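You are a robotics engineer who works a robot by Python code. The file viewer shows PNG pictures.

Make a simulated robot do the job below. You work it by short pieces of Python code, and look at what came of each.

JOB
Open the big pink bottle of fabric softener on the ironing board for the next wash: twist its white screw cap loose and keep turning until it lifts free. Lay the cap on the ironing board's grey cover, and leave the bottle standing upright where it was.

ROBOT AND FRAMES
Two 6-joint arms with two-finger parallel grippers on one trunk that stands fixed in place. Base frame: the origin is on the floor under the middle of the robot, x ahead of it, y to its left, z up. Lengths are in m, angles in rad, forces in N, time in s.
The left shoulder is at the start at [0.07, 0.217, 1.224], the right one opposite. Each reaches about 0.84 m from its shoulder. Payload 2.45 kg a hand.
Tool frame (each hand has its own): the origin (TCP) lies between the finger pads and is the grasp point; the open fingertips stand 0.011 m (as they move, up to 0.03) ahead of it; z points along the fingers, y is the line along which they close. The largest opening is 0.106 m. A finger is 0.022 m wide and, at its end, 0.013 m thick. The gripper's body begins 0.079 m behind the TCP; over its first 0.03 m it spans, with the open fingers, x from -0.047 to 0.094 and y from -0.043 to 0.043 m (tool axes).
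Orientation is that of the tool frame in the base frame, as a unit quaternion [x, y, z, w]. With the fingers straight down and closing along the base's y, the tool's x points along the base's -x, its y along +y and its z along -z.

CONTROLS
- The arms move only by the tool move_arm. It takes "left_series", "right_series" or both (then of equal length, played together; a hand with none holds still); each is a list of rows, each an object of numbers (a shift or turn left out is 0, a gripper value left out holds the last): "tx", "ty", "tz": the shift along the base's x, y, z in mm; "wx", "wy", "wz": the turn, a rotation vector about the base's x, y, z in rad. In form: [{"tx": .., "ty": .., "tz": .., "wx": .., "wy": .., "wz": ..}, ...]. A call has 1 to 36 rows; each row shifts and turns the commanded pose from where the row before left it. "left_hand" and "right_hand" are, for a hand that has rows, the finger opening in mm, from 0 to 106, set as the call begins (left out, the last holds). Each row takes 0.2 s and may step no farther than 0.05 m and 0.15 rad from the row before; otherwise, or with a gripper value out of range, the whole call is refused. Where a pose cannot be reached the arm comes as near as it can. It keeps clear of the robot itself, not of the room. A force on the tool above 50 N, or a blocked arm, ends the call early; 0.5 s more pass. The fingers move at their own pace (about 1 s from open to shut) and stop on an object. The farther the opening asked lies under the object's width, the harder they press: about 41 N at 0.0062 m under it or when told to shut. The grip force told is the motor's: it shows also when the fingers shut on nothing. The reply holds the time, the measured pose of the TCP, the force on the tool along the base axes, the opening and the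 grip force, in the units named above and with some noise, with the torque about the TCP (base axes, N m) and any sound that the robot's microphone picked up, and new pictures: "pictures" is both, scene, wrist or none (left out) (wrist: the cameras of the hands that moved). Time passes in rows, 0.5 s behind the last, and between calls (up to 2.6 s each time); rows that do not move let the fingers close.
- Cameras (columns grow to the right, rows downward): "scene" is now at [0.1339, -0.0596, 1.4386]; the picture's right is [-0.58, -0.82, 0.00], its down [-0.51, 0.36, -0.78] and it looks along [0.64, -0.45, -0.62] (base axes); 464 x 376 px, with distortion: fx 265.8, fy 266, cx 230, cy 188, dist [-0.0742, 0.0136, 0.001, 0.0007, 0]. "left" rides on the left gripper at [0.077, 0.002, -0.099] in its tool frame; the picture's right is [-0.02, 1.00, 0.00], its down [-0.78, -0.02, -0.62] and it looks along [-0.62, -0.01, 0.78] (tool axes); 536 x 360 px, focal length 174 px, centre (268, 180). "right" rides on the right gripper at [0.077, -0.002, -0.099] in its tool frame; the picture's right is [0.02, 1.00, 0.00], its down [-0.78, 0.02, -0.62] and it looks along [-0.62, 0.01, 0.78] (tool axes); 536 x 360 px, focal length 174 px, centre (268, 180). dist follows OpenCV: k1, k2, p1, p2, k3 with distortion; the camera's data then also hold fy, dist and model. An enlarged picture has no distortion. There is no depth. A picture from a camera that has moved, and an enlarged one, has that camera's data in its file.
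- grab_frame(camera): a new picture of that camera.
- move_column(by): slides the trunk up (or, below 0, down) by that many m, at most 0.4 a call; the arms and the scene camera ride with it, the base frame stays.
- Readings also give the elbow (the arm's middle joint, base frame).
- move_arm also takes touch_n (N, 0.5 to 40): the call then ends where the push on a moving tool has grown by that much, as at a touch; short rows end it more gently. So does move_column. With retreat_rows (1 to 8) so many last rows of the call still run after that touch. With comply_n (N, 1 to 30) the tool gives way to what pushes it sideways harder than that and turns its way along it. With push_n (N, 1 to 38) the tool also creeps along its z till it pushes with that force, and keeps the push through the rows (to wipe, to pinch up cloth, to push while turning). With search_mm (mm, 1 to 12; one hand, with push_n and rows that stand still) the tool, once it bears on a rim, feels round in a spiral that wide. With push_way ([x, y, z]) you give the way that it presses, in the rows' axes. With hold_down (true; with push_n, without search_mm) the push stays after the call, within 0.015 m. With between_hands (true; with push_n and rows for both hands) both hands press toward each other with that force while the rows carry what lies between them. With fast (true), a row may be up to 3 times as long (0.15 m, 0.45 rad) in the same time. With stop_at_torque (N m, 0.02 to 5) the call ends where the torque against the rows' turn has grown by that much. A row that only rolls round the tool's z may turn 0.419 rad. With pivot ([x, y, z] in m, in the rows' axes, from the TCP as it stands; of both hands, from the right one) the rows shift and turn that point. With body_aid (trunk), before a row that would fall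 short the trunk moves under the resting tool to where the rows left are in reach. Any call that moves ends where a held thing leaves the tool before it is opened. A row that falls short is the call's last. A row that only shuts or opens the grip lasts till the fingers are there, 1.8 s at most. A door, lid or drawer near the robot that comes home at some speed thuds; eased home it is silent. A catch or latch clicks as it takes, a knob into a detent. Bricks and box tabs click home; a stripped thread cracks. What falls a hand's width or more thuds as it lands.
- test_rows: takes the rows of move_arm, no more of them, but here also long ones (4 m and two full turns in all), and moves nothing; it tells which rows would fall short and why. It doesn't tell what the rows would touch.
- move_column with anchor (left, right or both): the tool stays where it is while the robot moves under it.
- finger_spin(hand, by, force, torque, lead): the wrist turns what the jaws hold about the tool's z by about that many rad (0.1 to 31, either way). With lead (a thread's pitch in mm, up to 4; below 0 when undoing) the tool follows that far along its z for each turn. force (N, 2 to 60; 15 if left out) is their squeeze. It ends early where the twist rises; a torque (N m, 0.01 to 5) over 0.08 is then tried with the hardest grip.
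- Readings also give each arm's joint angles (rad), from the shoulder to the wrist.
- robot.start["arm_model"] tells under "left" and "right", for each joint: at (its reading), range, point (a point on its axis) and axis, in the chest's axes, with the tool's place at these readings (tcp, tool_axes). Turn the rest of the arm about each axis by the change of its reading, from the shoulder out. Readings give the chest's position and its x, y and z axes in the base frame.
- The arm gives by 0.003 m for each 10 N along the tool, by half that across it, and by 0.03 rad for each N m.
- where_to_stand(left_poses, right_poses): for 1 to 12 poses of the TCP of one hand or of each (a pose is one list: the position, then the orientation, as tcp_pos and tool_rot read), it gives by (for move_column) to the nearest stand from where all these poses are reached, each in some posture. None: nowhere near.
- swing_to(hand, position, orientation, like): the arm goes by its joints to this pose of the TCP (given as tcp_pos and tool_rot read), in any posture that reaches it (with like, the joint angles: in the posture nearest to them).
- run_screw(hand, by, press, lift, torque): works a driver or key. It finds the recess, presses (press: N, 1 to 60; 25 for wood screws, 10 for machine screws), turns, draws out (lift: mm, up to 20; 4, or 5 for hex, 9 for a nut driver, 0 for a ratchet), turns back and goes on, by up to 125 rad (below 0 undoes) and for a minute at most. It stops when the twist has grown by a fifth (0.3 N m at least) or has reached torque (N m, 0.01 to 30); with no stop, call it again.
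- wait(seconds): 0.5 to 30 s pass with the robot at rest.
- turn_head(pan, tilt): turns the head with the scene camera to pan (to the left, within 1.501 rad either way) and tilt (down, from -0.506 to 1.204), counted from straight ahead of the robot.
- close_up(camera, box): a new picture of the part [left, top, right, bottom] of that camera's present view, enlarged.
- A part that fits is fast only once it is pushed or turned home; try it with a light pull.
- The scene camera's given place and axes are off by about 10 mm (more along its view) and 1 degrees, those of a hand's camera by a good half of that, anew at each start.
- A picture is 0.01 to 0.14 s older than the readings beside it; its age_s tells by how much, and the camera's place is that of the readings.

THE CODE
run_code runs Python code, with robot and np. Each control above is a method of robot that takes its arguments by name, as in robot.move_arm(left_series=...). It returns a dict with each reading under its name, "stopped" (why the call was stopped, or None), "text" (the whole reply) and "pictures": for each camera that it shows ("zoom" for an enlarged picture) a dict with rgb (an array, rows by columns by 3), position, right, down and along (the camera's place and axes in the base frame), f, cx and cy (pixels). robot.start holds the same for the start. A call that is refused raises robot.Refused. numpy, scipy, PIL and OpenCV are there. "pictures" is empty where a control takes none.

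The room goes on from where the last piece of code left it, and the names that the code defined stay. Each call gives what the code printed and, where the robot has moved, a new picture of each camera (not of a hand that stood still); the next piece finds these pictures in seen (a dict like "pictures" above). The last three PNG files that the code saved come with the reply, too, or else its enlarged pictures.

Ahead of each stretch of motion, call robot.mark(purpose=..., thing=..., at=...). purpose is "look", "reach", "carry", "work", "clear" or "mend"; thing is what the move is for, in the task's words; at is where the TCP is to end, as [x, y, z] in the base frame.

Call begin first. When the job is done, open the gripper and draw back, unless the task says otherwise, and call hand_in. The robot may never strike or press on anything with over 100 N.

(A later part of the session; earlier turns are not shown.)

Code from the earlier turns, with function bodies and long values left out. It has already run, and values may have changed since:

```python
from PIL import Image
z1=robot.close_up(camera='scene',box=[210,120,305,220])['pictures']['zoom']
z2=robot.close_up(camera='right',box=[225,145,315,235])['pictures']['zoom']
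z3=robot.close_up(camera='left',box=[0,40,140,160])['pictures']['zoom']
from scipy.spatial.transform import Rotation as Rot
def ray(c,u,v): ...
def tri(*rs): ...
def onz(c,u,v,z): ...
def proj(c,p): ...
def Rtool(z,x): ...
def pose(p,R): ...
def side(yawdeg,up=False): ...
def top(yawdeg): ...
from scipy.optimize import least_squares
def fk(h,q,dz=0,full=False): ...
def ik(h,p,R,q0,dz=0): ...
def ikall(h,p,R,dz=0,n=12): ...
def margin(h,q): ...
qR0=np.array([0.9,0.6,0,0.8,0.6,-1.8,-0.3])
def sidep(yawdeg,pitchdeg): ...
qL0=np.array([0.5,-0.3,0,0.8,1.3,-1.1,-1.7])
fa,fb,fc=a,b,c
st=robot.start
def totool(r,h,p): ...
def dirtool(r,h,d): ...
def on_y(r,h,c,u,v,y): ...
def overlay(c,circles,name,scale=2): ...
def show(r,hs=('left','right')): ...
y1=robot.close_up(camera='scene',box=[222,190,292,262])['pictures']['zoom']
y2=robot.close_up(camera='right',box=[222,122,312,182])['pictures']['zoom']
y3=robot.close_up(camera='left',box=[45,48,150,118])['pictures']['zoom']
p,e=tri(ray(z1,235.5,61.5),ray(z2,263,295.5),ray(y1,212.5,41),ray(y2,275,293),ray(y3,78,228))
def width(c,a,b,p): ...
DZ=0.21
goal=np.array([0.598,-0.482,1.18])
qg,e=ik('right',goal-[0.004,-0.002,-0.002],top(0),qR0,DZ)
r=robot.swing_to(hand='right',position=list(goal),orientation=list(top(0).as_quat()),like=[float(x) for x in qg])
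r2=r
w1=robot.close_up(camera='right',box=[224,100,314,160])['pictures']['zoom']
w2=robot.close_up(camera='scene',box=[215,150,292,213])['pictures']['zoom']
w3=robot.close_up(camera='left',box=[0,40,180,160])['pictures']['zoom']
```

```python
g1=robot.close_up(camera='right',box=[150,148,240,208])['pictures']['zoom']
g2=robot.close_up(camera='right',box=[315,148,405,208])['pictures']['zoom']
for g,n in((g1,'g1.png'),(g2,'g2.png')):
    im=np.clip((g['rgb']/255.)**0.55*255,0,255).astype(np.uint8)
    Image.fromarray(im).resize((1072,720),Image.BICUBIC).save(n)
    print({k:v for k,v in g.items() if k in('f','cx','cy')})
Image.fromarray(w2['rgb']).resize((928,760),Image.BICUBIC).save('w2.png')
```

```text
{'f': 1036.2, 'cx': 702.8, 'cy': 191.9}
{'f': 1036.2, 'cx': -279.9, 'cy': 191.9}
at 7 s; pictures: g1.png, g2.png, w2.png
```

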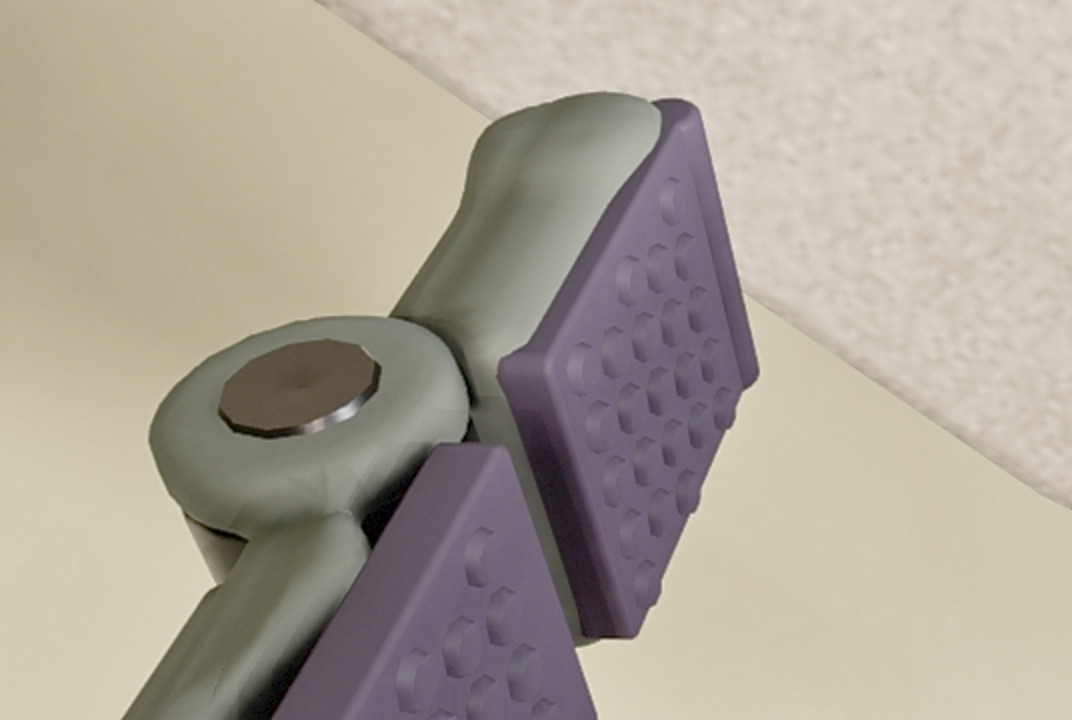

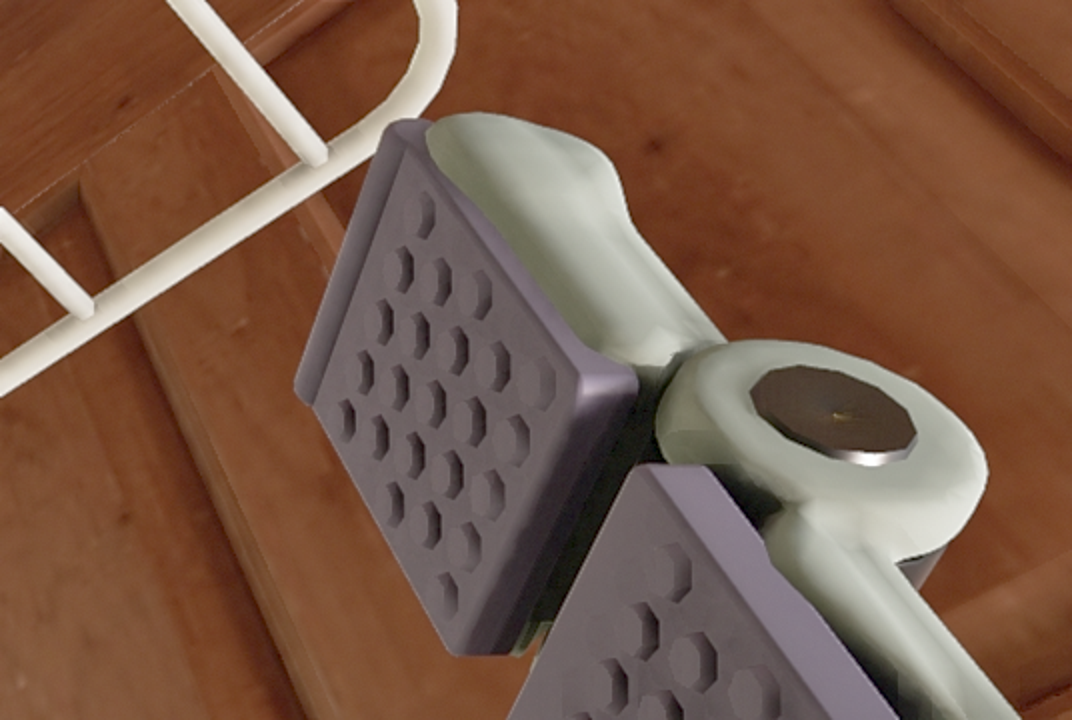

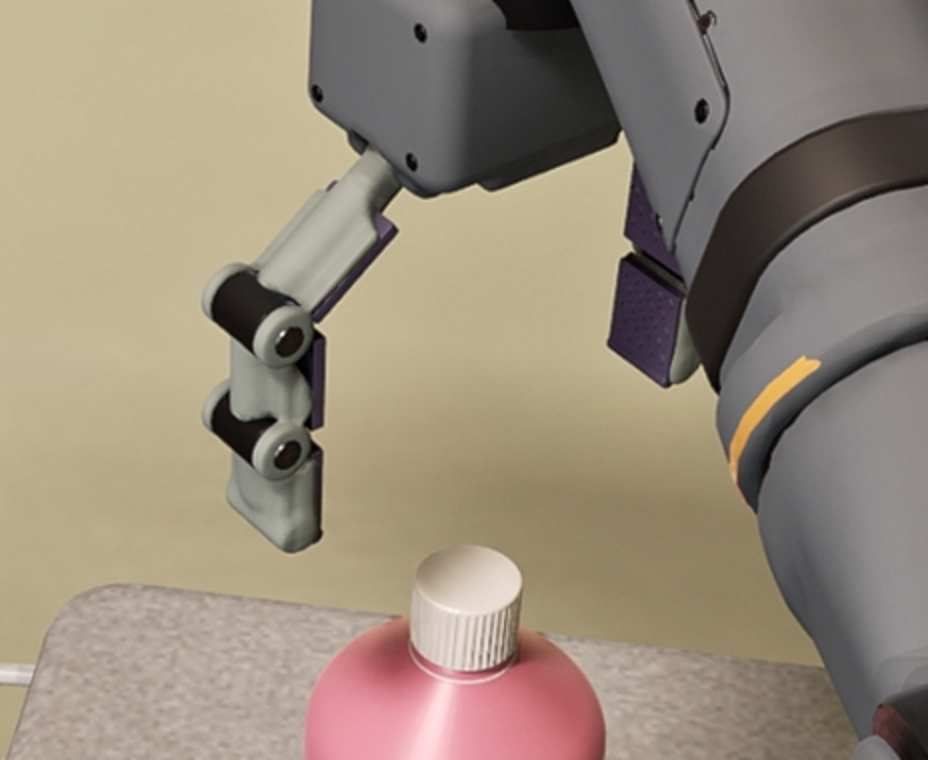

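```python
def corr(c,x):
    # x: shift in camera axes, rotvec in camera axes
    M=np.c_[c['right'],c['down'],c['along']];M2=M@Rot.from_rotvec(x[3:6]).as_matrix()
    d=dict(c);d['position']=c['position']+M@x[:3];d['right'],d['down'],d['along']=M2.T;return d
def tb(r,h,p): return np.array(r[h+'_tcp_pos'])+Rot.from_quat(r[h+'_tool_rot']).apply(p)
h2=lambda u,v:np.array([(u+.5)/2-.5,(v+.5)/2-.5])
def resid(x):
    cr,cs,cl=x[0:6],x[6:12],x[12:18];cap=x[18:21];hw,zt,zb,yp,hx,hy,hz=x[21:28]
    o=[]
    def add(c,k,p,uv,s): o.extend((proj(corr(c,k),p)-uv)/s)
    for c,uv,s in((z2,(263,295.5),2),(y2,(275,293),2),(w1,(269.5,255),3)): add(c,cr,cap,uv,s)
    for c,uv in((z1,(235.5,61.5)),(y1,(212.5,41)),(w2,h2(468,579))): add(c,cs,cap,uv,2)
    add(y3,cl,cap,(78,228),3)
    T=lambda p:tb(r2,'right',p)
    for c,sg,uvs in((g1,-1,[(696,101),(760,379),(549,360),(636,638),(300,384)]),(g2,1,[(387,123),(293,393),(581,384),(452,655),(834,412)])):
        for p,uv in zip([(hw,sg*yp,zt),(-hw,sg*yp,zt),(hw,sg*yp,zb),(-hw,sg*yp,zb),(hx,sg*hy,hz)],uvs): add(c,cr,T(p),h2(*uv),2)
    for p,uv in[((-hw,-yp,zt),(608,347)),((hw,-yp,zt),(667,387)),((-hw,-yp,zb),(620,260)),((hw,-yp,zb),(680,294)),((hw,yp,zt),(322,540)),((hw,yp,zb),(323,447)),((hx,hy,hz),(286,456))]:
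        add(w2,cs,T(p),h2(*uv),2)
    T0=lambda p:tb(st,'right',p)
    for p,uv in[((-hw,-yp,zt),(235,286)),((hw,-yp,zt),(271,295)),((-hw,-yp,zb),(252,243)),((hw,-yp,zb),(287,251)),((hx,hy,hz),(177,279))]:
        add(fa,cs,T0(p),uv,3)
    o.extend(cr[:3]/.005);o.extend(cr[3:]/.009);o.extend(cl[:3]/.005);o.extend(cl[3:]/.009);o.extend(cs[:3]/.01);o.extend(cs[3:]/.017)
    o.extend([(zt-.011)/.001,(yp-.0532)/.0005,(hw-.0105)/.001])
    return np.array(o)
x0=np.r_[np.zeros(18),0.6,-0.481,1.115,0.0105,0.011,-0.012,0.053,0.013,0.065,-0.015]
s=least_squares(resid,x0,x_scale=0.01);X=s.x
cov=np.linalg.inv(s.jac.T@s.jac)
print(X[:6],X[6:12],X[12:18]);print('cap',X[18:21],np.sqrt(np.diag(cov))[18:21]);print(X[21:]);print(s.fun.round(1))
CR,CS,CL=X[:6],X[6:12],X[12:18]
print('cam in tool',totool(r2,'right',corr(w1,CR)['position']))
cap=X[18:21]
overlay(corr(w1,CR),[(*cap,0.0135),(cap[0],cap[1],cap[2]-0.022,0.0137)],'o1.png')
overlay(corr(w2,CS),[(*cap,0.0135),(cap[0],cap[1],cap[2]-0.022,0.0137)],'o2.png')
```

```text
[-0.0066 -0.     -0.0044 -0.0067 -0.0009  0.0065] [ 0.0065  0.0019  0.0076  0.0066 -0.0006 -0.0129] [-0.002  -0.0005 -0.0027  0.0023 -0.0065 -0.0005]
cap [ 0.6011 -0.4872  1.1177] [0.0008 0.0005 0.0015]
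[ 0.0109  0.0111 -0.0156  0.0535  0.012   0.0653 -0.0192]
[-0.6  0.7  0.5  1.  -0.   0.1  0.2 -0.   0.3  0.9  0.2  0.7 -0.1 -0.
 -1.7 -0.1 -2.3 -2.5  1.8  0.1  1.7  1.9 -0.1  0.1  2.  -0.2  2.  -1.8
 -1.7 -0.2 -1.7  1.8 -0.1  0.   0.1 -0.8 -0.3 -0.2 -0.3 -0.9 -0.6  1.1
 -0.3 -0.5  0.6  0.1  0.3 -0.2  0.2 -0.4 -0.7 -0.1  0.1 -0.3  0.2 -0.1
  0.1  0.9 -1.3 -0.  -0.9 -0.7 -0.1  0.7 -0.4 -0.1 -0.5  0.3 -0.7 -0.1
  0.6  0.2  0.8  0.4 -0.  -0.8  0.1  0.6  0.4]
cam in tool [ 0.0802 -0.0095 -0.103 ]
at 7 s; pictures: o1.png, o2.png
```

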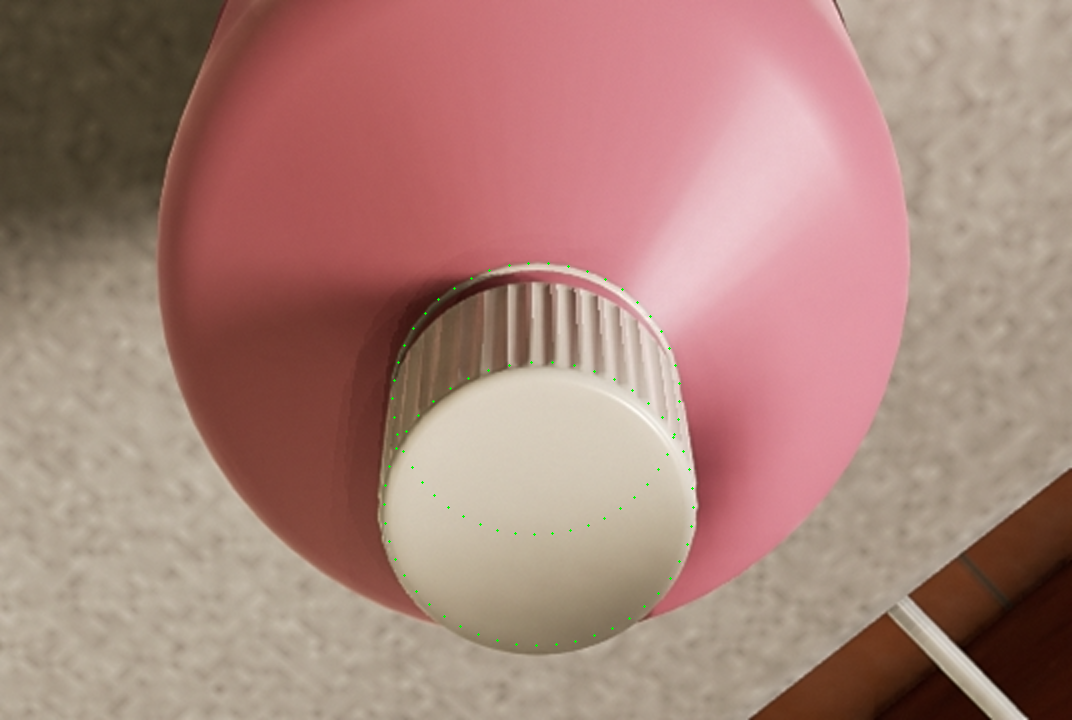

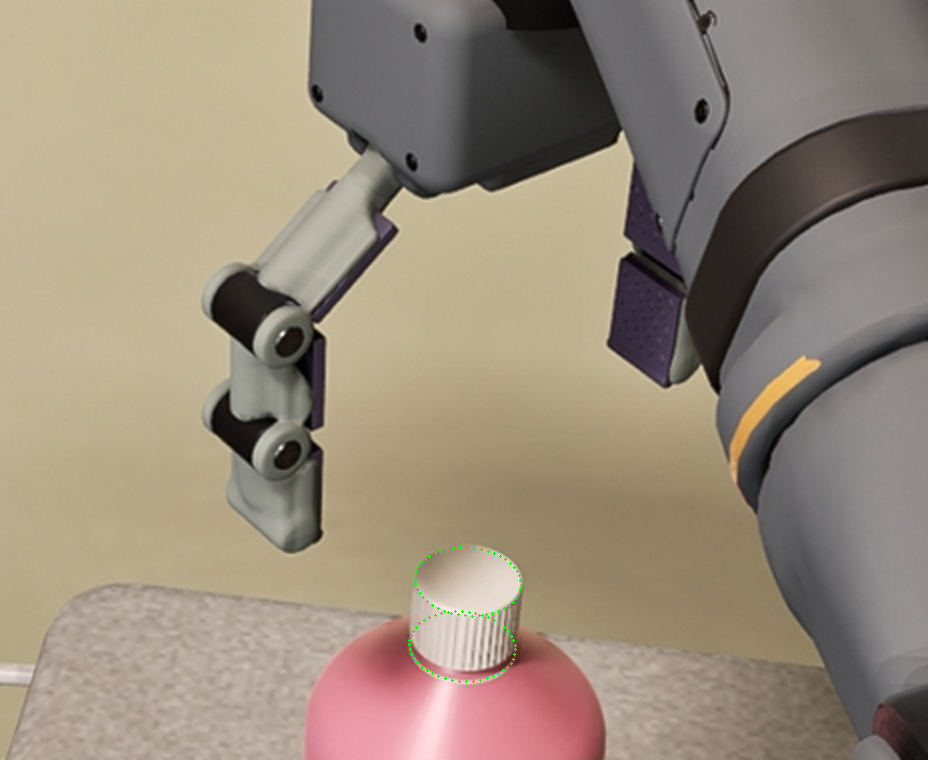

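```python
def cur(r,h): return np.array(r[h+'_tcp_pos']),Rot.from_quat(r[h+'_tool_rot'])
def rows_from(poses):
    out=[]
    for (p0,R0),(p1,R1) in zip(poses[:-1],poses[1:]):
        d=(np.array(p1)-p0)*1000;w=(R1*R0.inv()).as_rotvec()
        out.append(dict(tx=float(d[0]),ty=float(d[1]),tz=float(d[2]),wx=float(w[0]),wy=float(w[1]),wz=float(w[2])))
    return out
def ease(n):
    s=np.linspace(0,1,n+1);return 0.5*(s+ (3*s**2-2*s**3))
def line(p0,R0,p1,R1,n):
    w=(R1*R0.inv()).as_rotvec();return [(np.array(p0)+(np.array(p1)-p0)*s,Rot.from_rotvec(w*s)*R0) for s in ease(n)]
M=np.array([0.64,-0.12,1.03]);RL=sidep(-60,18)
aL=RL.as_matrix()[:,2]
pre=M-0.085*aL
for p in (M,pre):
    q,e=ik('left',p,RL,qL0,DZ);print(p,q,e)
qpre=q
pL,RLc=cur(r2,'left');qs=np.array(r2['left_joint angles'])
n=20;path=[]
Ps,Ts=fk('left',qs,DZ);off=pL-Ps
for s in ease(n):
    P,T,pts=fk('left',qs+(qpre-qs)*s,DZ,True);path.append((P+off*(1-s),Rot.from_matrix(T)))
    print(round(s,2),P.round(3),T[:,2].round(2),pts[5].round(3))
path[0]=(pL,RLc)
rowsL=rows_from(path)
print(max(np.linalg.norm([x['tx'],x['ty'],x['tz']]) for x in rowsL),max(np.linalg.norm([x['wx'],x['wy'],x['wz']]) for x in rowsL))
print(robot.test_rows(left_series=rowsL+rows_from([(pre,RL),(M,RL)]))['text'])
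pR,RR=cur(r2,'right')
way=[(0.601,-0.487,1.13),(0.606,-0.47,1.16),(0.628,-0.38,1.16),(0.64,-0.26,1.16),(0.64,-0.12,1.16),(0.64,-0.12,1.195),(0.63,-0.3,1.17),(0.56,-0.40,1.0),(0.51,-0.50,0.905)]
for p in way:
    q,e=ik('right',np.array(p),top(0),qR0,DZ);print(p,q.round(2),round(e,4))
print(robot.test_rows(right_series=rows_from([(pR,RR)]+[(np.array(p),top(0)) for p in way]))['text'])
```

```text
[ 0.64 -0.12  1.03] [ 0.5315 -0.292   0.      0.7651  1.1112 -0.7997 -1.6134] 3.127489740678384e-14
[ 0.5996 -0.05    1.0563] [ 0.2696 -0.2109  0.      1.2657  1.0127 -1.0061 -1.4004] 1.1692709028927605e-13
0.0 [ 0.601 -0.02   1.441] [ 0.  0. -1.] [ 0.6   -0.021  1.658]
0.03 [ 0.608 -0.027  1.427] [ 0.   -0.05 -1.  ] [ 0.607 -0.017  1.644]
0.06 [ 0.617 -0.035  1.409] [ 0.   -0.1  -0.99] [ 0.616 -0.013  1.625]
0.11 [ 0.626 -0.044  1.389] [ 0.   -0.17 -0.99] [ 0.625 -0.008  1.603]
0.15 [ 0.634 -0.054  1.366] [ 0.   -0.24 -0.97] [ 0.634 -0.002  1.577]
0.2 [ 0.642 -0.064  1.342] [ 0.   -0.32 -0.95] [0.641 0.005 1.547]
0.26 [ 0.649 -0.074  1.317] [ 0.01 -0.4  -0.92] [0.647 0.013 1.516]
0.32 [ 0.655 -0.083  1.291] [ 0.02 -0.48 -0.88] [0.651 0.022 1.481]
0.38 [ 0.659 -0.09   1.265] [ 0.03 -0.56 -0.83] [0.652 0.031 1.445]
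0.44 [ 0.661 -0.096  1.24 ] [ 0.05 -0.63 -0.78] [0.65  0.04  1.408]
0.5 [ 0.661 -0.1    1.216] [ 0.08 -0.69 -0.72] [0.644 0.05  1.371]
0.56 [ 0.66  -0.101  1.192] [ 0.11 -0.74 -0.66] [0.636 0.06  1.335]
0.62 [ 0.657 -0.1    1.17 ] [ 0.15 -0.79 -0.6 ] [0.624 0.07  1.3  ]
0.68 [ 0.652 -0.097  1.149] [ 0.19 -0.82 -0.54] [0.61  0.08  1.267]
0.74 [ 0.646 -0.092  1.13 ] [ 0.24 -0.84 -0.49] [0.594 0.089 1.237]
0.8 [ 0.639 -0.086  1.112] [ 0.29 -0.85 -0.45] [0.577 0.098 1.209]
0.85 [ 0.631 -0.079  1.097] [ 0.33 -0.85 -0.41] [0.559 0.106 1.185]
0.89 [ 0.623 -0.071  1.084] [ 0.38 -0.85 -0.37] [0.541 0.113 1.165]
0.94 [ 0.614 -0.063  1.073] [ 0.41 -0.84 -0.35] [0.524 0.119 1.147]
0.97 [ 0.606 -0.056  1.063] [ 0.45 -0.83 -0.32] [0.509 0.124 1.134]
1.0 [ 0.6   -0.05   1.056] [ 0.48 -0.82 -0.31] [0.496 0.129 1.123]
27.54458671370724 0.12476718352883974
left hand would fall short: row 16, 17, 18, 19, 20, 21 (row 16: the arm would meet the robot's body; short by 0.015 m and 0.07 rad; the last pose is in reach with the trunk moved by -0.55 m; with body_aid the robot looks for a place from which the rows are in reach)
(0.601, -0.487, 1.13) [ 1.    0.5   0.    0.7   0.27 -1.75 -0.38] 0.0
(0.606, -0.47, 1.16) [ 1.01  0.48  0.    0.78  0.26 -1.84 -0.35] 0.0
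(0.628, -0.38, 1.16) [ 0.98  0.32  0.    0.9   0.18 -1.89 -0.21] 0.0
(0.64, -0.26, 1.16) [ 0.96  0.09  0.    0.98  0.05 -1.94 -0.05] 0.0
(0.64, -0.12, 1.16) [ 0.98 -0.19  0.    0.93 -0.11 -1.91  0.12] 0.0
(0.64, -0.12, 1.195) [ 1.03 -0.19  0.    0.95 -0.11 -1.98  0.12] 0.0
(0.63, -0.3, 1.17) [ 0.94  0.17  0.    1.03  0.11 -1.98 -0.1 ] 0.0
(0.56, -0.4, 1.0) [ 0.57  0.39  0.    1.05  0.32 -1.65 -0.19] 0.0
(0.51, -0.5, 0.905) [ 0.6   0.51  0.    0.6   0.43 -1.29 -0.43] 0.0
right hand would fall short: row 7 (row 7: joint 5 at its end (1 is at the shoulder); short by 0.137 m and 0.0 rad; another posture of the arm reaches the last pose; with body_aid the robot looks for a place from which the rows are in reach)
at 7 s; pictures: scene
```

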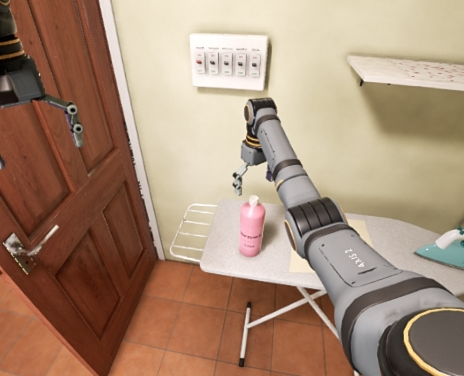

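```python
import re
def jpath(h,r,qg,n,dz=None):
    dz=DZ if dz is None else dz
    p0,R0=cur(r,h);qs=np.array(r[h+'_joint angles']);Ps,Ts=fk(h,qs,dz);off=p0-Ps;path=[]
    for s in ease(n):
        P,T=fk(h,qs+(qg-qs)*s,dz);path.append((P+off*(1-s),Rot.from_matrix(T)))
    path[0]=(p0,R0);return path
for j2 in (-0.3,-0.2,-0.1,0.0):
    q1=np.array([1.0,j2,0,0.9,1.1,-0.9,-1.5]);path=jpath('left',r2,q1,14)
    j1s=np.arange(0.95,-0.01,-0.05)
    for j1 in j1s:
        q=q1.copy();q[0]=j1;P,T=fk('left',q,DZ);path.append((P,Rot.from_matrix(T)))
    t=robot.test_rows(left_series=rows_from(path))['text']
    m=re.search(r'row (\d+)',t)
    print(j2,j1s[int(m.group(1))-15] if m and int(m.group(1))>=15 else None,t[:200])
```

```text
-0.3 0.7499999999999998 left hand would fall short: row 19, 20, 21, 22, 23, 24, 25, 26, 27, 28, 29, 30, 31, 32, 33, 34 (row 19: the arm would meet the robot's body; short by 0.004 m and 0.0 rad; no clear posture reaches the 
-0.2 0.39999999999999947 left hand would fall short: row 26, 27, 28, 29, 30, 31, 32, 33, 34 (row 26: the arm would meet the robot's body; short by 0.013 m and 0.017 rad; no clear posture reaches the last pose from here; with 
-0.1 None every row is in reach
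0.0 None every row is in reach
at 7 s; pictures: scene
```

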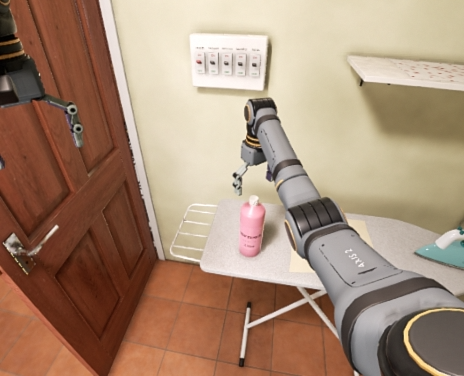

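```python
def bm(q): return q[1]+0.2+(q[0]-0.43)/3.5   # margin in J2
out=[]
for x in (0.62,0.635,0.65):
  for y in (-0.12,-0.10,-0.08,-0.06):
    qb,eb=ik('right',np.array([x,y,1.19]),top(0),qR0,DZ);qa,ea=ik('right',np.array([x,y,1.155]),top(0),qR0,DZ)
    if eb>1e-4: continue
    print(x,y,'R',qa[[0,1,3,5]].round(2),qb[[0,1,3,5]].round(2),round(bm(qa),3))
    for yaw in (-60,-68,-76):
      for pit in (12,20):
        R_=sidep(yaw,pit);p=np.array([x,y,1.045])
        q,e=ik('left',p,R_,qL0,DZ);q2,e2=ik('left',p-0.075*R_.as_matrix()[:,2],R_,qL0,DZ)
        if e<1e-4 and e2<1e-4 and min(bm(q),bm(q2))>0.01: print('     L',yaw,pit,q[[0,1,3]].round(2),round(bm(q),3),round(bm(q2),3))
```

```text
0.62 -0.06 R [ 0.93 -0.32  0.98 -1.92] [ 0.98 -0.32  1.   -1.99] 0.026
     L -68 12 [ 0.49 -0.15  0.86] 0.064 0.144
     L -68 20 [ 0.47 -0.18  0.97] 0.035 0.117
     L -76 12 [ 0.65 -0.12  0.6 ] 0.141 0.218
     L -76 20 [ 0.6  -0.14  0.77] 0.105 0.19
0.635 -0.12 R [ 0.95 -0.19  0.96 -1.92] [ 1.   -0.19  0.99 -1.99] 0.157
     L -68 12 [ 0.65 -0.24  0.57] 0.02 0.044
     L -76 20 [ 0.82 -0.23  0.37] 0.081 0.098
0.635 -0.1 R [ 0.96 -0.23  0.93 -1.91] [ 1.01 -0.23  0.96 -1.98] 0.124
     L -68 12 [ 0.61 -0.21  0.64] 0.041 0.082
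     L -76 20 [ 0.76 -0.2   0.49] 0.094 0.134
0.635 -0.08 R [ 0.98 -0.26  0.89 -1.89] [ 1.03 -0.27  0.92 -1.96] 0.094
     L -68 12 [ 0.59 -0.18  0.69] 0.067 0.122
     L -68 20 [ 0.56 -0.2   0.83] 0.034 0.092
     L -76 20 [ 0.73 -0.17  0.56] 0.115 0.172
0.635 -0.06 R [ 1.   -0.3   0.85 -1.87] [ 1.05 -0.3   0.87 -1.94] 0.067
     L -60 12 [ 0.44 -0.18  0.93] 0.02 0.078
     L -68 12 [ 0.57 -0.14  0.73] 0.096 0.163
     L -68 20 [ 0.54 -0.17  0.86] 0.065 0.136
     L -76 12 [ 0.85 -0.12  0.26] 0.203 0.241
     L -76 20 [ 0.71 -0.14  0.6 ] 0.141 0.21
0.65 -0.12 R [ 1.03 -0.18  0.83 -1.86] [ 1.07 -0.18  0.85 -1.93] 0.19
     L -68 20 [ 0.71 -0.26  0.56] 0.025 0.036
0.65 -0.1 R [ 1.04 -0.21  0.79 -1.84] [ 1.09 -0.22  0.82 -1.92] 0.161
     L -68 12 [ 0.75 -0.2   0.4 ] 0.093 0.107
     L -68 20 [ 0.68 -0.22  0.63] 0.045 0.075
0.65 -0.08 R [ 1.07 -0.25  0.74 -1.82] [ 1.11 -0.25  0.77 -1.89] 0.134
     L -60 12 [ 0.53 -0.21  0.77] 0.021 0.055
     L -68 12 [ 0.71 -0.17  0.49] 0.11 0.145
     L -68 20 [ 0.65 -0.19  0.69] 0.07 0.115
0.65 -0.06 R [ 1.1  -0.28  0.68 -1.79] [ 1.14 -0.28  0.71 -1.87] 0.111
     L -60 12 [ 0.51 -0.17  0.81] 0.051 0.098
     L -60 20 [ 0.5  -0.2   0.93] 0.023 0.071
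     L -68 12 [ 0.68 -0.14  0.55] 0.134 0.183
     L -68 20 [ 0.63 -0.16  0.73] 0.098 0.156
     L -76 20 [ 0.89 -0.13  0.27] 0.203 0.233
at 7 s; pictures: none, as the robot has not moved
```

```python
M=np.array([0.637,-0.08,1.043]);RL=sidep(-70,17);aL=RL.as_matrix()[:,2];pre=M-0.085*aL
qpre,e=ik('left',pre,RL,qL0,DZ);qM,e2=ik('left',M,RL,qL0,DZ);print(qpre,qM,e,e2)
pathL=jpath('left',r2,qpre,12)
pathR=line(pR,RR,(0.601,-0.487,1.13),top(0),12)
wayR=[(0.603,-0.485,1.16),(0.63,-0.38,1.16),(0.643,-0.26,1.16),(0.637,-0.08,1.16),(0.637,-0.08,1.16),(0.637,-0.08,1.19),(0.645,-0.2,1.18),(0.63,-0.32,1.13),(0.57,-0.43,1.01),(0.515,-0.50,0.93),(0.515,-0.50,0.90)]
pathR+=[(np.array(p),top(0)) for p in wayR]
pathL+=[(pre,RL)]*4+[(M,RL)]*(len(wayR)-4)
print(robot.test_rows(left_series=rows_from(pathL),right_series=rows_from(pathR))['text'])
for p,_ in pathL[:13]: print(p.round(3))
```

```text
[ 0.4176 -0.0552  0.      1.1095  1.2186 -1.2011 -1.5005] [ 0.6211 -0.182   0.      0.6925  1.2158 -1.0351 -1.6864] 6.94496399673683e-11 1.7403813684419527e-08
every row is in reach
[ 0.605 -0.022  1.437]
[ 0.616 -0.03   1.413]
[ 0.629 -0.04   1.383]
[ 0.642 -0.05   1.347]
[ 0.652 -0.059  1.308]
[ 0.659 -0.064  1.268]
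[ 0.663 -0.064  1.228]
[ 0.661 -0.06   1.191]
[ 0.655 -0.051  1.156]
[ 0.645 -0.039  1.126]
[ 0.633 -0.026  1.101]
[ 0.62  -0.013  1.081]
[ 0.609 -0.004  1.068]
at 7 s; pictures: scene
```

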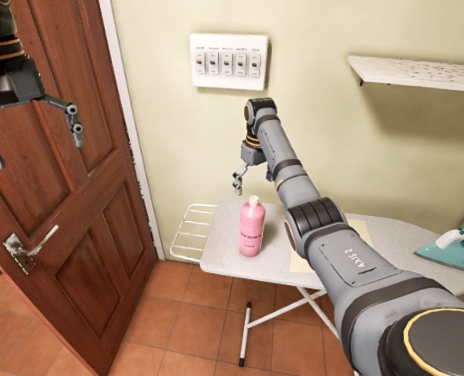

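```python
pathL=jpath('left',r2,qpre,20)
pathR=line(pR,RR,(0.601,-0.487,1.134),top(0),20)
robot.mark(purpose='reach',thing='white screw cap',at=[0.601,-0.487,1.128])
r=robot.move_arm(left_series=rows_from(pathL),right_series=rows_from(pathR),left_hand=106,right_hand=42,pictures='both');show(r);r3=r
v1=robot.close_up(camera='right',box=[215,120,335,200])['pictures']['zoom']
v2=robot.close_up(camera='scene',box=[215,170,292,233])['pictures']['zoom']
Image.fromarray(v1['rgb']).resize((1072,720),Image.BICUBIC).save('v1.png')
Image.fromarray(v2['rgb']).resize((928,760),Image.BICUBIC).save('v2.png')
```

```text
t 12.6 stopped None chest [0.0052, -0.0022, 1.4345]
left [0.6048, -0.0025, 1.0675] [0.459, 0.66, -0.343, 0.485] F [0.6, 0.7, 0.1] M [0.02, 0.0, -0.01] w 0.106 0.1 q [0.384, -0.049, 0.0, 1.164, 1.22, -1.213, -1.478]
right [0.6, -0.4894, 1.1342] [-0.003, 1.0, -0.003, -0.001] F [-0.3, -0.1, 0.6] M [0.01, 0.0, -0.01] w 0.0418 0.1 q [0.969, 0.511, 0.0, 0.77, 0.283, -1.789, -0.377]
at 13 s; pictures: scene, right, left, v1.png, v2.png
```

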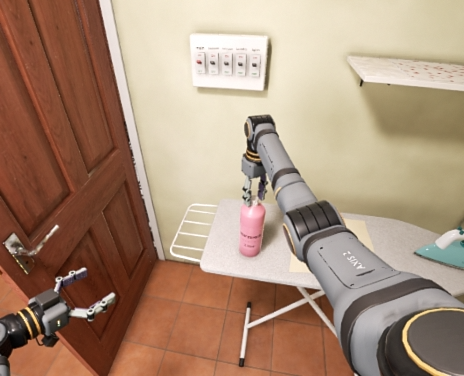

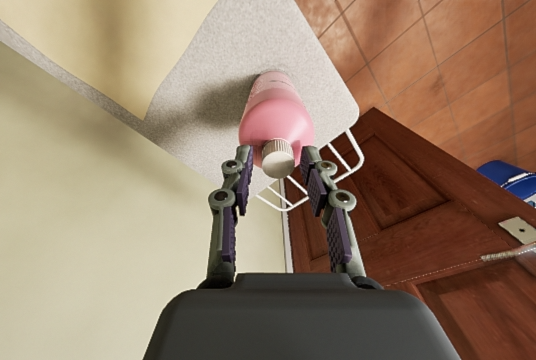

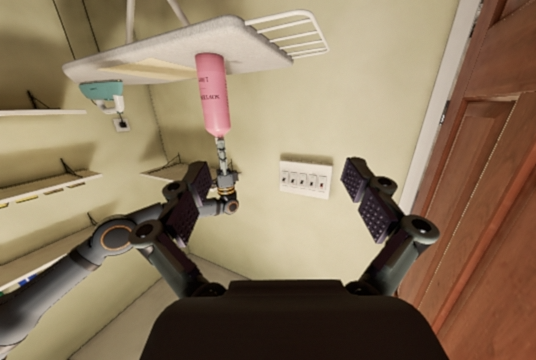

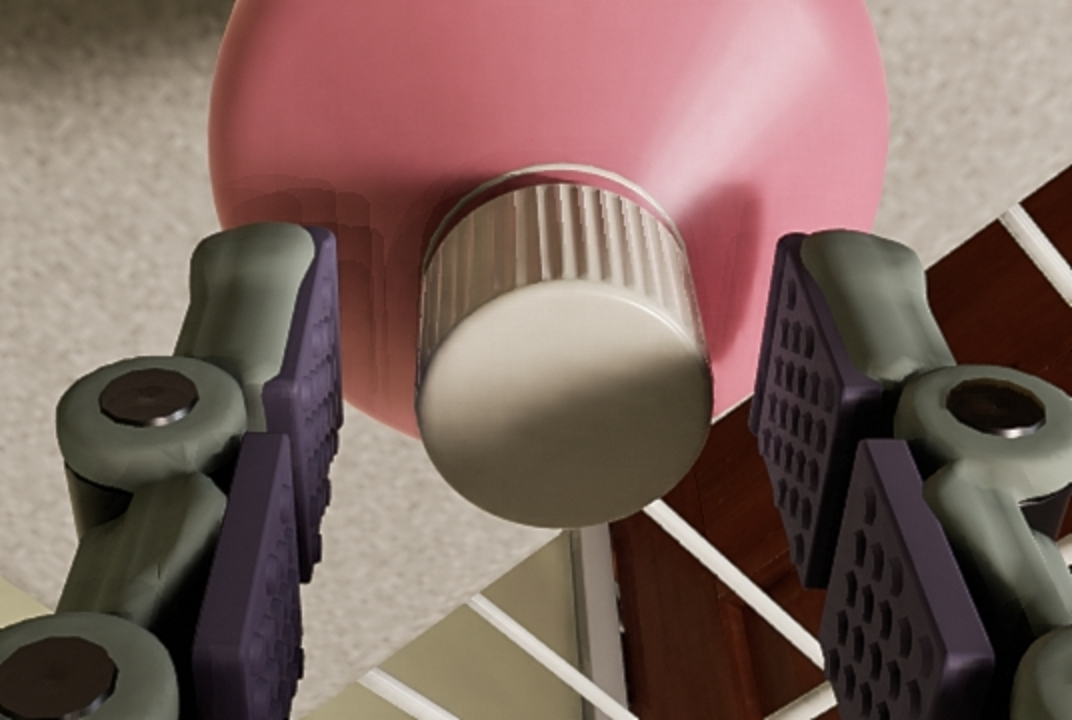

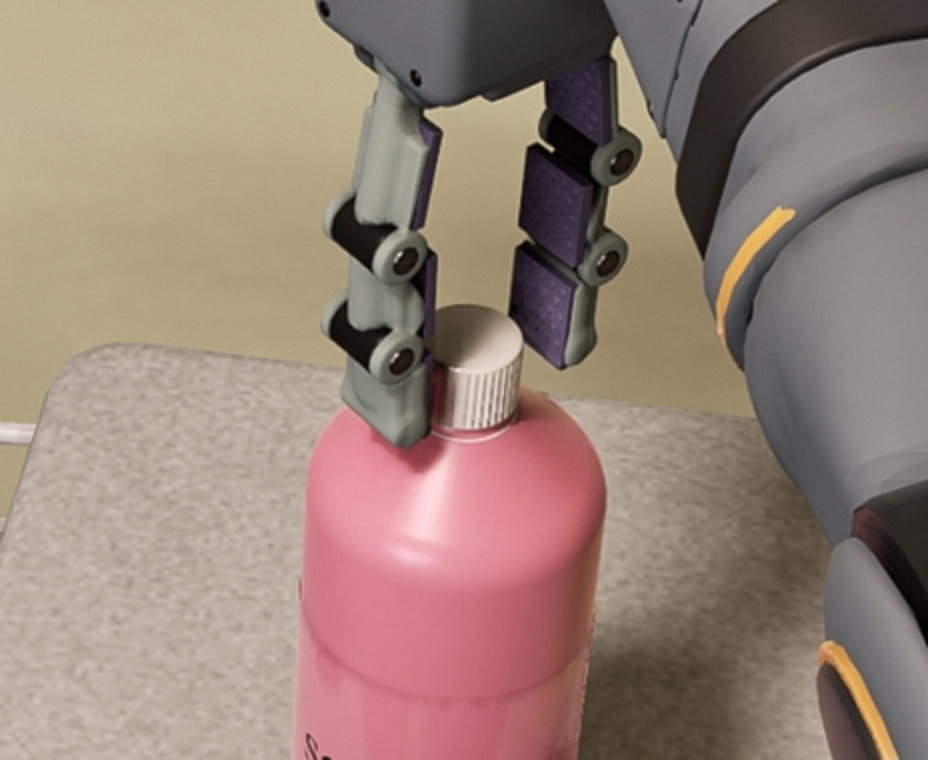

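```python
c=corr(v1,CR);c2=corr(v2,CS)
def tt(uvr,uvs,r=r3):
    p,e=tri(ray(c,*h2(*uvr)),ray(c2,*h2(*uvs)));return p,totool(r,'right',p),e
print('tip y-',tt((333,230),(560,369)))
print('tip y+',tt((779,238),(431,434)))
for uv,y in(((333,230),-.0212),((779,238),.0212),((295,384),-.0212),((848,388),.0212)):
    o,d=ray(c,*h2(*uv));o=totool(r3,'right',o);d=dirtool(r3,'right',d);print(o+d*(0.0109-o[0])/d[0])
def fitcircle(c,pts,z):
    P=np.array([onz(c,*h2(*p),z) for p in pts])[:,:2]
    s=least_squares(lambda x:np.linalg.norm(P-x[:2],axis=1)-x[2],[*P.mean(0),0.014]);return s.x
pts=[(565,279),(470,310),(419,400),(450,480),(565,528),(670,490),(711,405),(660,310)]
pts2=[(470,305),(523,340),(500,369),(470,372),(440,363),(500,313),(440,311)]
for z in (1.114,1.116,1.118,1.120):
    print(z,fitcircle(c,pts,z),fitcircle(c2,pts2,z),fitcircle(corr(w1,CR),[(538,365),(384,510),(538,655),(696,510),(430,405),(650,410),(430,612),(650,610)],z))
print('tool',cur(r3,'right')[1].as_matrix())
print('tip centre',tb(r3,'right',[0,0,0.02]))
```

```text
tip y- (array([ 0.5895, -0.5092,  1.1055]), array([ 0.0105, -0.0196,  0.0288]), [0.0002, 0.0002])
tip y+ (array([ 0.5901, -0.4672,  1.1038]), array([0.0097, 0.0224, 0.0303]), [0.0001, 0.0001])
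[ 0.0109 -0.0196  0.0285]
[0.0109 0.0219 0.0281]
[ 0.0109 -0.0209  0.0024]
[0.0109 0.0234 0.0028]
1.114 [ 0.6033 -0.4872  0.0139] [ 0.6046 -0.4912  0.0133] [ 0.6034 -0.4872  0.014 ]
1.116 [ 0.602  -0.4873  0.0137] [ 0.6028 -0.4896  0.0132] [ 0.6024 -0.4872  0.0139]
1.118 [ 0.6007 -0.4875  0.0135] [ 0.6011 -0.488   0.0132] [ 0.6014 -0.4873  0.0137]
1.12 [ 0.5993 -0.4877  0.0133] [ 0.5993 -0.4863  0.0131] [ 0.6004 -0.4873  0.0135]
tool [[-1.    -0.006 -0.002]
 [-0.006  1.    -0.006]
 [ 0.002 -0.006 -1.   ]]
tip centre [ 0.6    -0.4895  1.1142]
at 13 s; pictures: none, as the robot has not moved
```

```python
robot.mark(purpose='reach',thing='white screw cap',at=[0.6007,-0.488,1.1307])
r=robot.move_arm(right_series=[dict(tx=0.7,ty=1.3,tz=-3.5)]);show(r,['right'])
r=robot.move_arm(right_series=[{},{},{}],right_hand=0,pictures='both');show(r,['right']);r4=r
v1=robot.close_up(camera='right',box=[215,120,335,200])['pictures']['zoom']
v2=robot.close_up(camera='scene',box=[215,170,292,233])['pictures']['zoom']
v3=robot.close_up(camera='left',box=[130,40,310,160])['pictures']['zoom']
```

```text
t 13.1 stopped None chest [0.0052, -0.0021, 1.4345]
right [0.6027, -0.4877, 1.1311] [-0.003, 1.0, -0.003, -0.001] F [-0.6, 1.2, 0.2] M [-0.03, 0.01, 0.02] w 0.0418 0.0 q [0.967, 0.508, 0.0, 0.766, 0.281, -1.782, -0.374]
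t 14.5 stopped None chest [0.0055, -0.0025, 1.4345]
right [0.603, -0.4869, 1.1324] [-0.002, 1.0, -0.002, -0.002] F [0.1, -0.8, 0.2] M [-0.06, -0.01, -0.03] w 0.0272 40.6 q [0.969, 0.508, 0.0, 0.763, 0.279, -1.782, -0.375]
at 15 s; pictures: scene, right, 056_zoom.png, 057_zoom.png, 058_zoom.png
```

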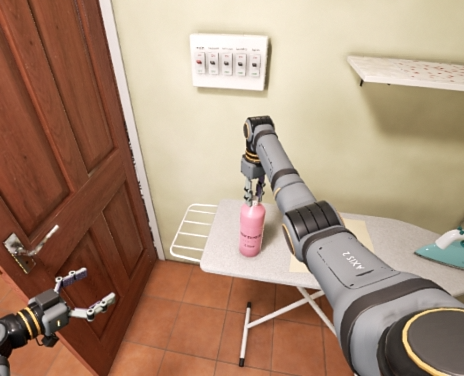

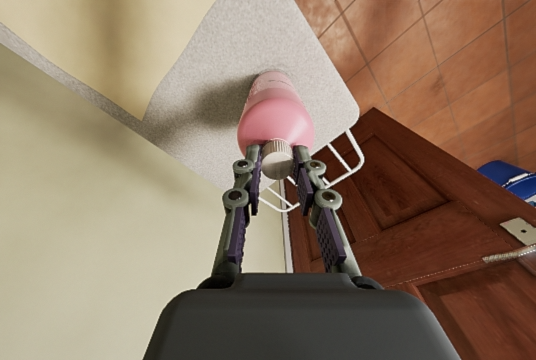

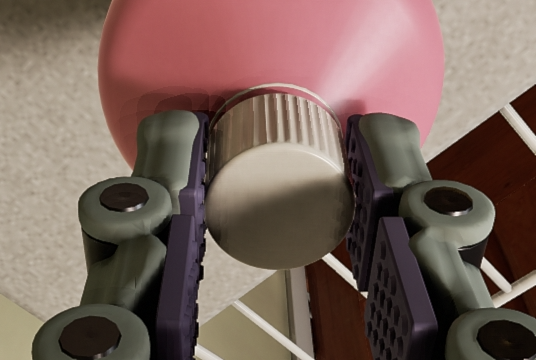

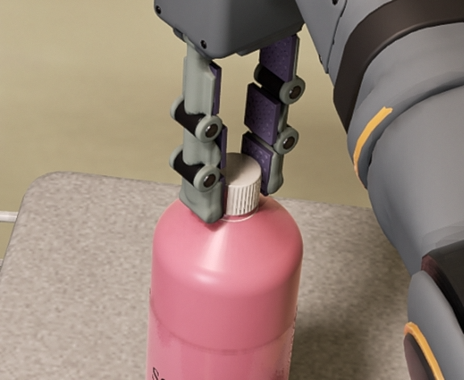

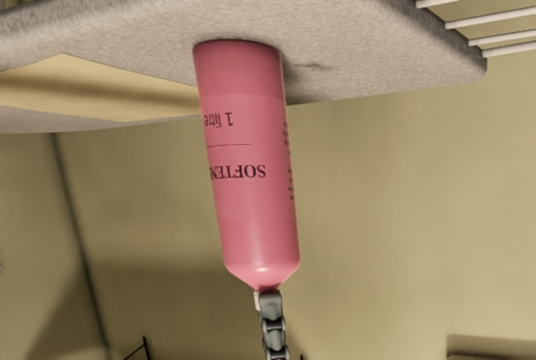

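```python
v3=robot.close_up(camera='left',box=[176,105,266,165])['pictures']['zoom']
im=np.clip((v3['rgb']/255.)**0.7*255,0,255).astype(np.uint8)
Image.fromarray(im[100:300,150:400]).resize((1000,800),Image.BICUBIC).save('v3.png')
print(v3['position'])
c=corr(v3,CL)
for p in [(0,0.0145,0.029),(0.011,0.027,0.029),(-0.011,0.027,0.029),(0.0137,0,0.029),(-0.0137,0,0.029)]:
    print(p,(proj(c,tb(r4,'right',p))-[150,100])*4)
Image.fromarray(v1['rgb']).resize((1072,720),Image.BICUBIC).save('v1.png')
```

```text
[0.5684 0.1064 1.0223]
(0, 0.0145, 0.029) [422.391  460.1451]
(0.011, 0.027, 0.029) [342.7478 479.1355]
(-0.011, 0.027, 0.029) [515.8938 467.2607]
(0.0137, 0, 0.029) [309.9744 452.6167]
(-0.0137, 0, 0.029) [516.7501 438.848 ]
at 15 s; pictures: v3.png, v1.png
```

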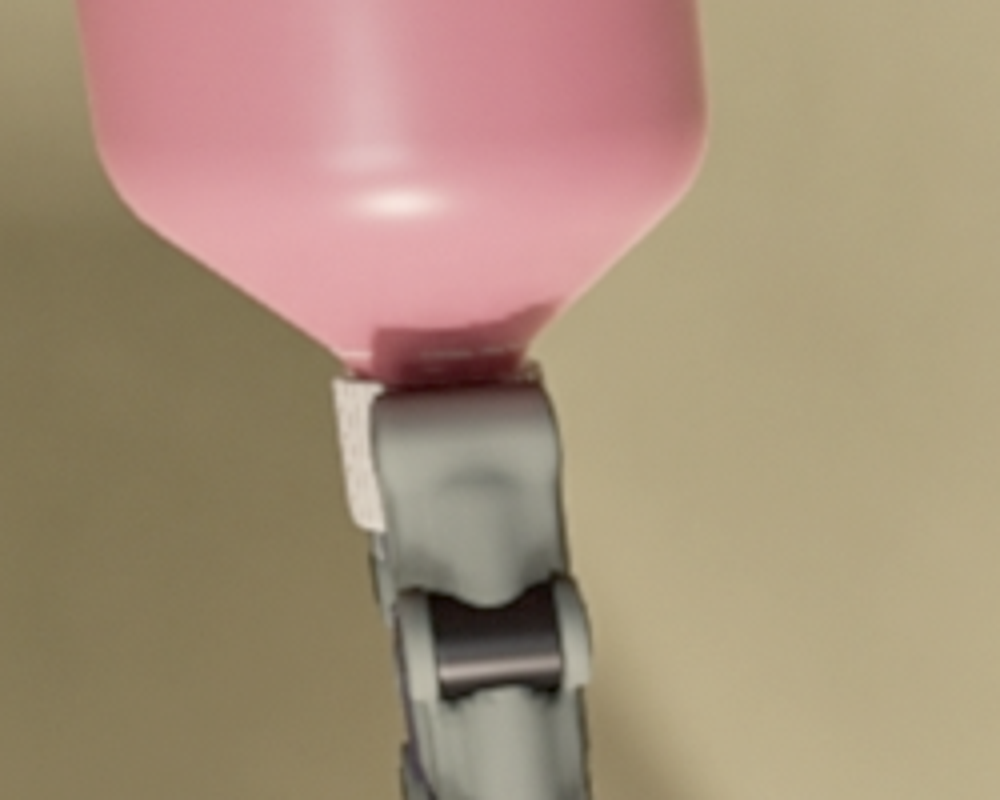

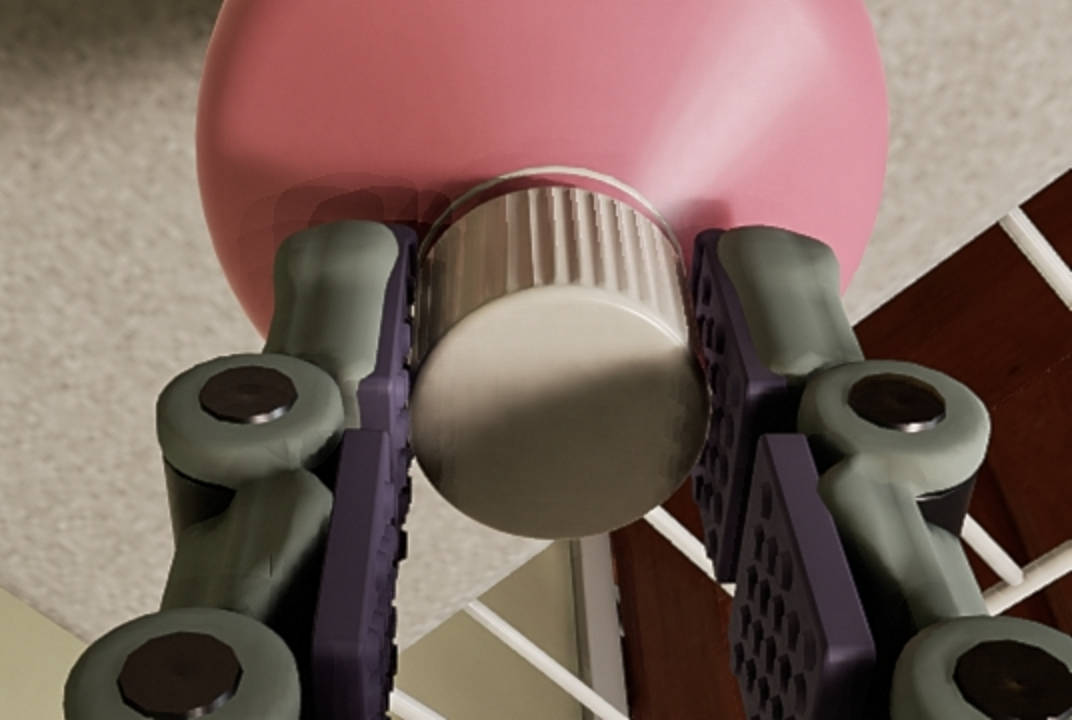

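```python
HOME=np.array([0.6015,-0.4873])
p0,R0=cur(r4,'right')
robot.mark(purpose='carry',thing='bottle of fabric softener',at=[0.638,-0.08,1.158])
r=robot.move_arm(right_series=[dict(tz=3),dict(tz=6),dict(tz=8),dict(tz=8),dict(tz=5)],pictures='both');show(r,['right']);r5=r
v1=robot.close_up(camera='right',box=[215,120,335,200])['pictures']['zoom']
v3=robot.close_up(camera='left',box=[130,40,310,160])['pictures']['zoom']
```

```text
t 16.6 stopped None chest [0.0074, -0.0017, 1.4338]
right [0.6037, -0.4864, 1.1615] [-0.003, 1.0, -0.001, -0.003] F [0.6, 0.7, -7.2] M [0.02, 0.0, 0.03] w 0.0272 40.9 q [1.0, 0.513, 0.0, 0.805, 0.274, -1.854, -0.37]
at 17 s; pictures: scene, right, 062_zoom.png, 063_zoom.png
```

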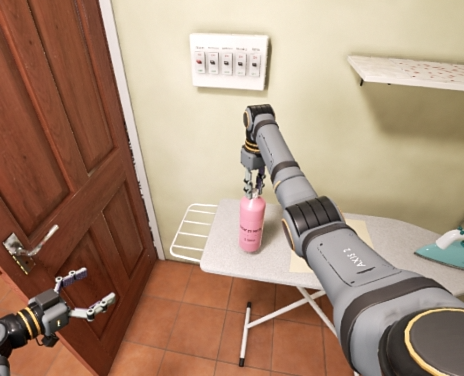

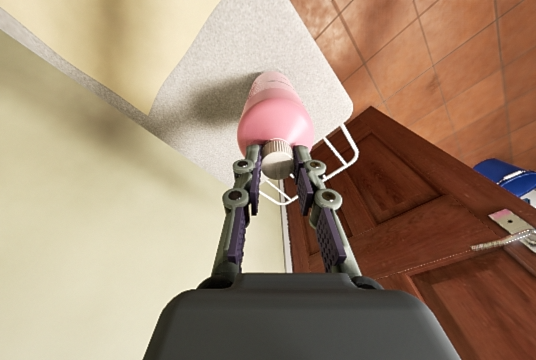

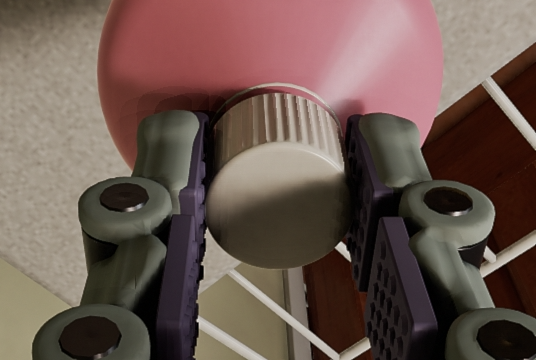

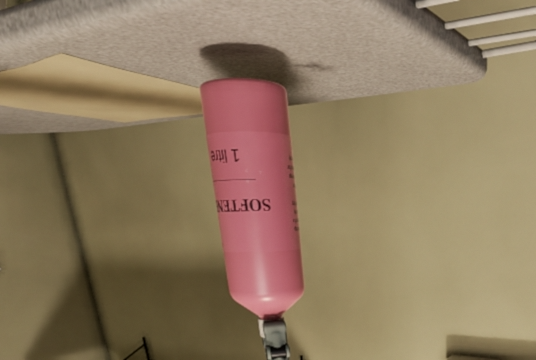

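```python
from scipy.interpolate import CubicSpline
def smooth(n):
    s=np.linspace(0,1,n+1);return 0.15*s+0.85*(3*s**2-2*s**3)
def spline(pts,R0,R1,n):
    pts=np.array(pts,float);d=np.r_[0,np.cumsum(np.linalg.norm(np.diff(pts,axis=0),axis=1))];d/=d[-1]
    cs=CubicSpline(d,pts,bc_type='natural');w=(R1*R0.inv()).as_rotvec()
    return [(cs(s),Rot.from_rotvec(w*s)*R0) for s in smooth(n)]
p0,R0=cur(r5,'right')
path=spline([p0,(0.63,-0.38,1.162),(0.643,-0.26,1.161),(0.638,-0.08,1.158)],R0,R0,20)
rows=rows_from(path);t=robot.test_rows(right_series=rows)['text'];print(t)
if t.startswith('every'):
    r=robot.move_arm(right_series=rows,pictures='both');show(r);r6=r
    l1=robot.grab_frame(camera='left')['pictures']['left']
    Image.fromarray(l1['rgb']).resize((1072,720),Image.BICUBIC).save('l1.png')
```

```text
every row is in reach
t 21.9 stopped None chest [0.0074, 0.0004, 1.434]
left [0.6069, -0.0004, 1.0662] [0.459, 0.66, -0.344, 0.485] F [-0.3, 0.2, 0.7] M [0.01, 0.0, 0.02] w 0.106 0.1 q [0.382, -0.051, 0.0, 1.168, 1.218, -1.213, -1.477]
right [0.6369, -0.0797, 1.1565] [-0.003, 1.0, 0.0, -0.001] F [-0.3, -0.3, -8.1] M [0.02, -0.02, 0.05] w 0.0272 41.2 q [0.963, -0.271, 0.0, 0.942, -0.162, -1.915, 0.162]
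at 22 s; pictures: scene, right, l1.png
```

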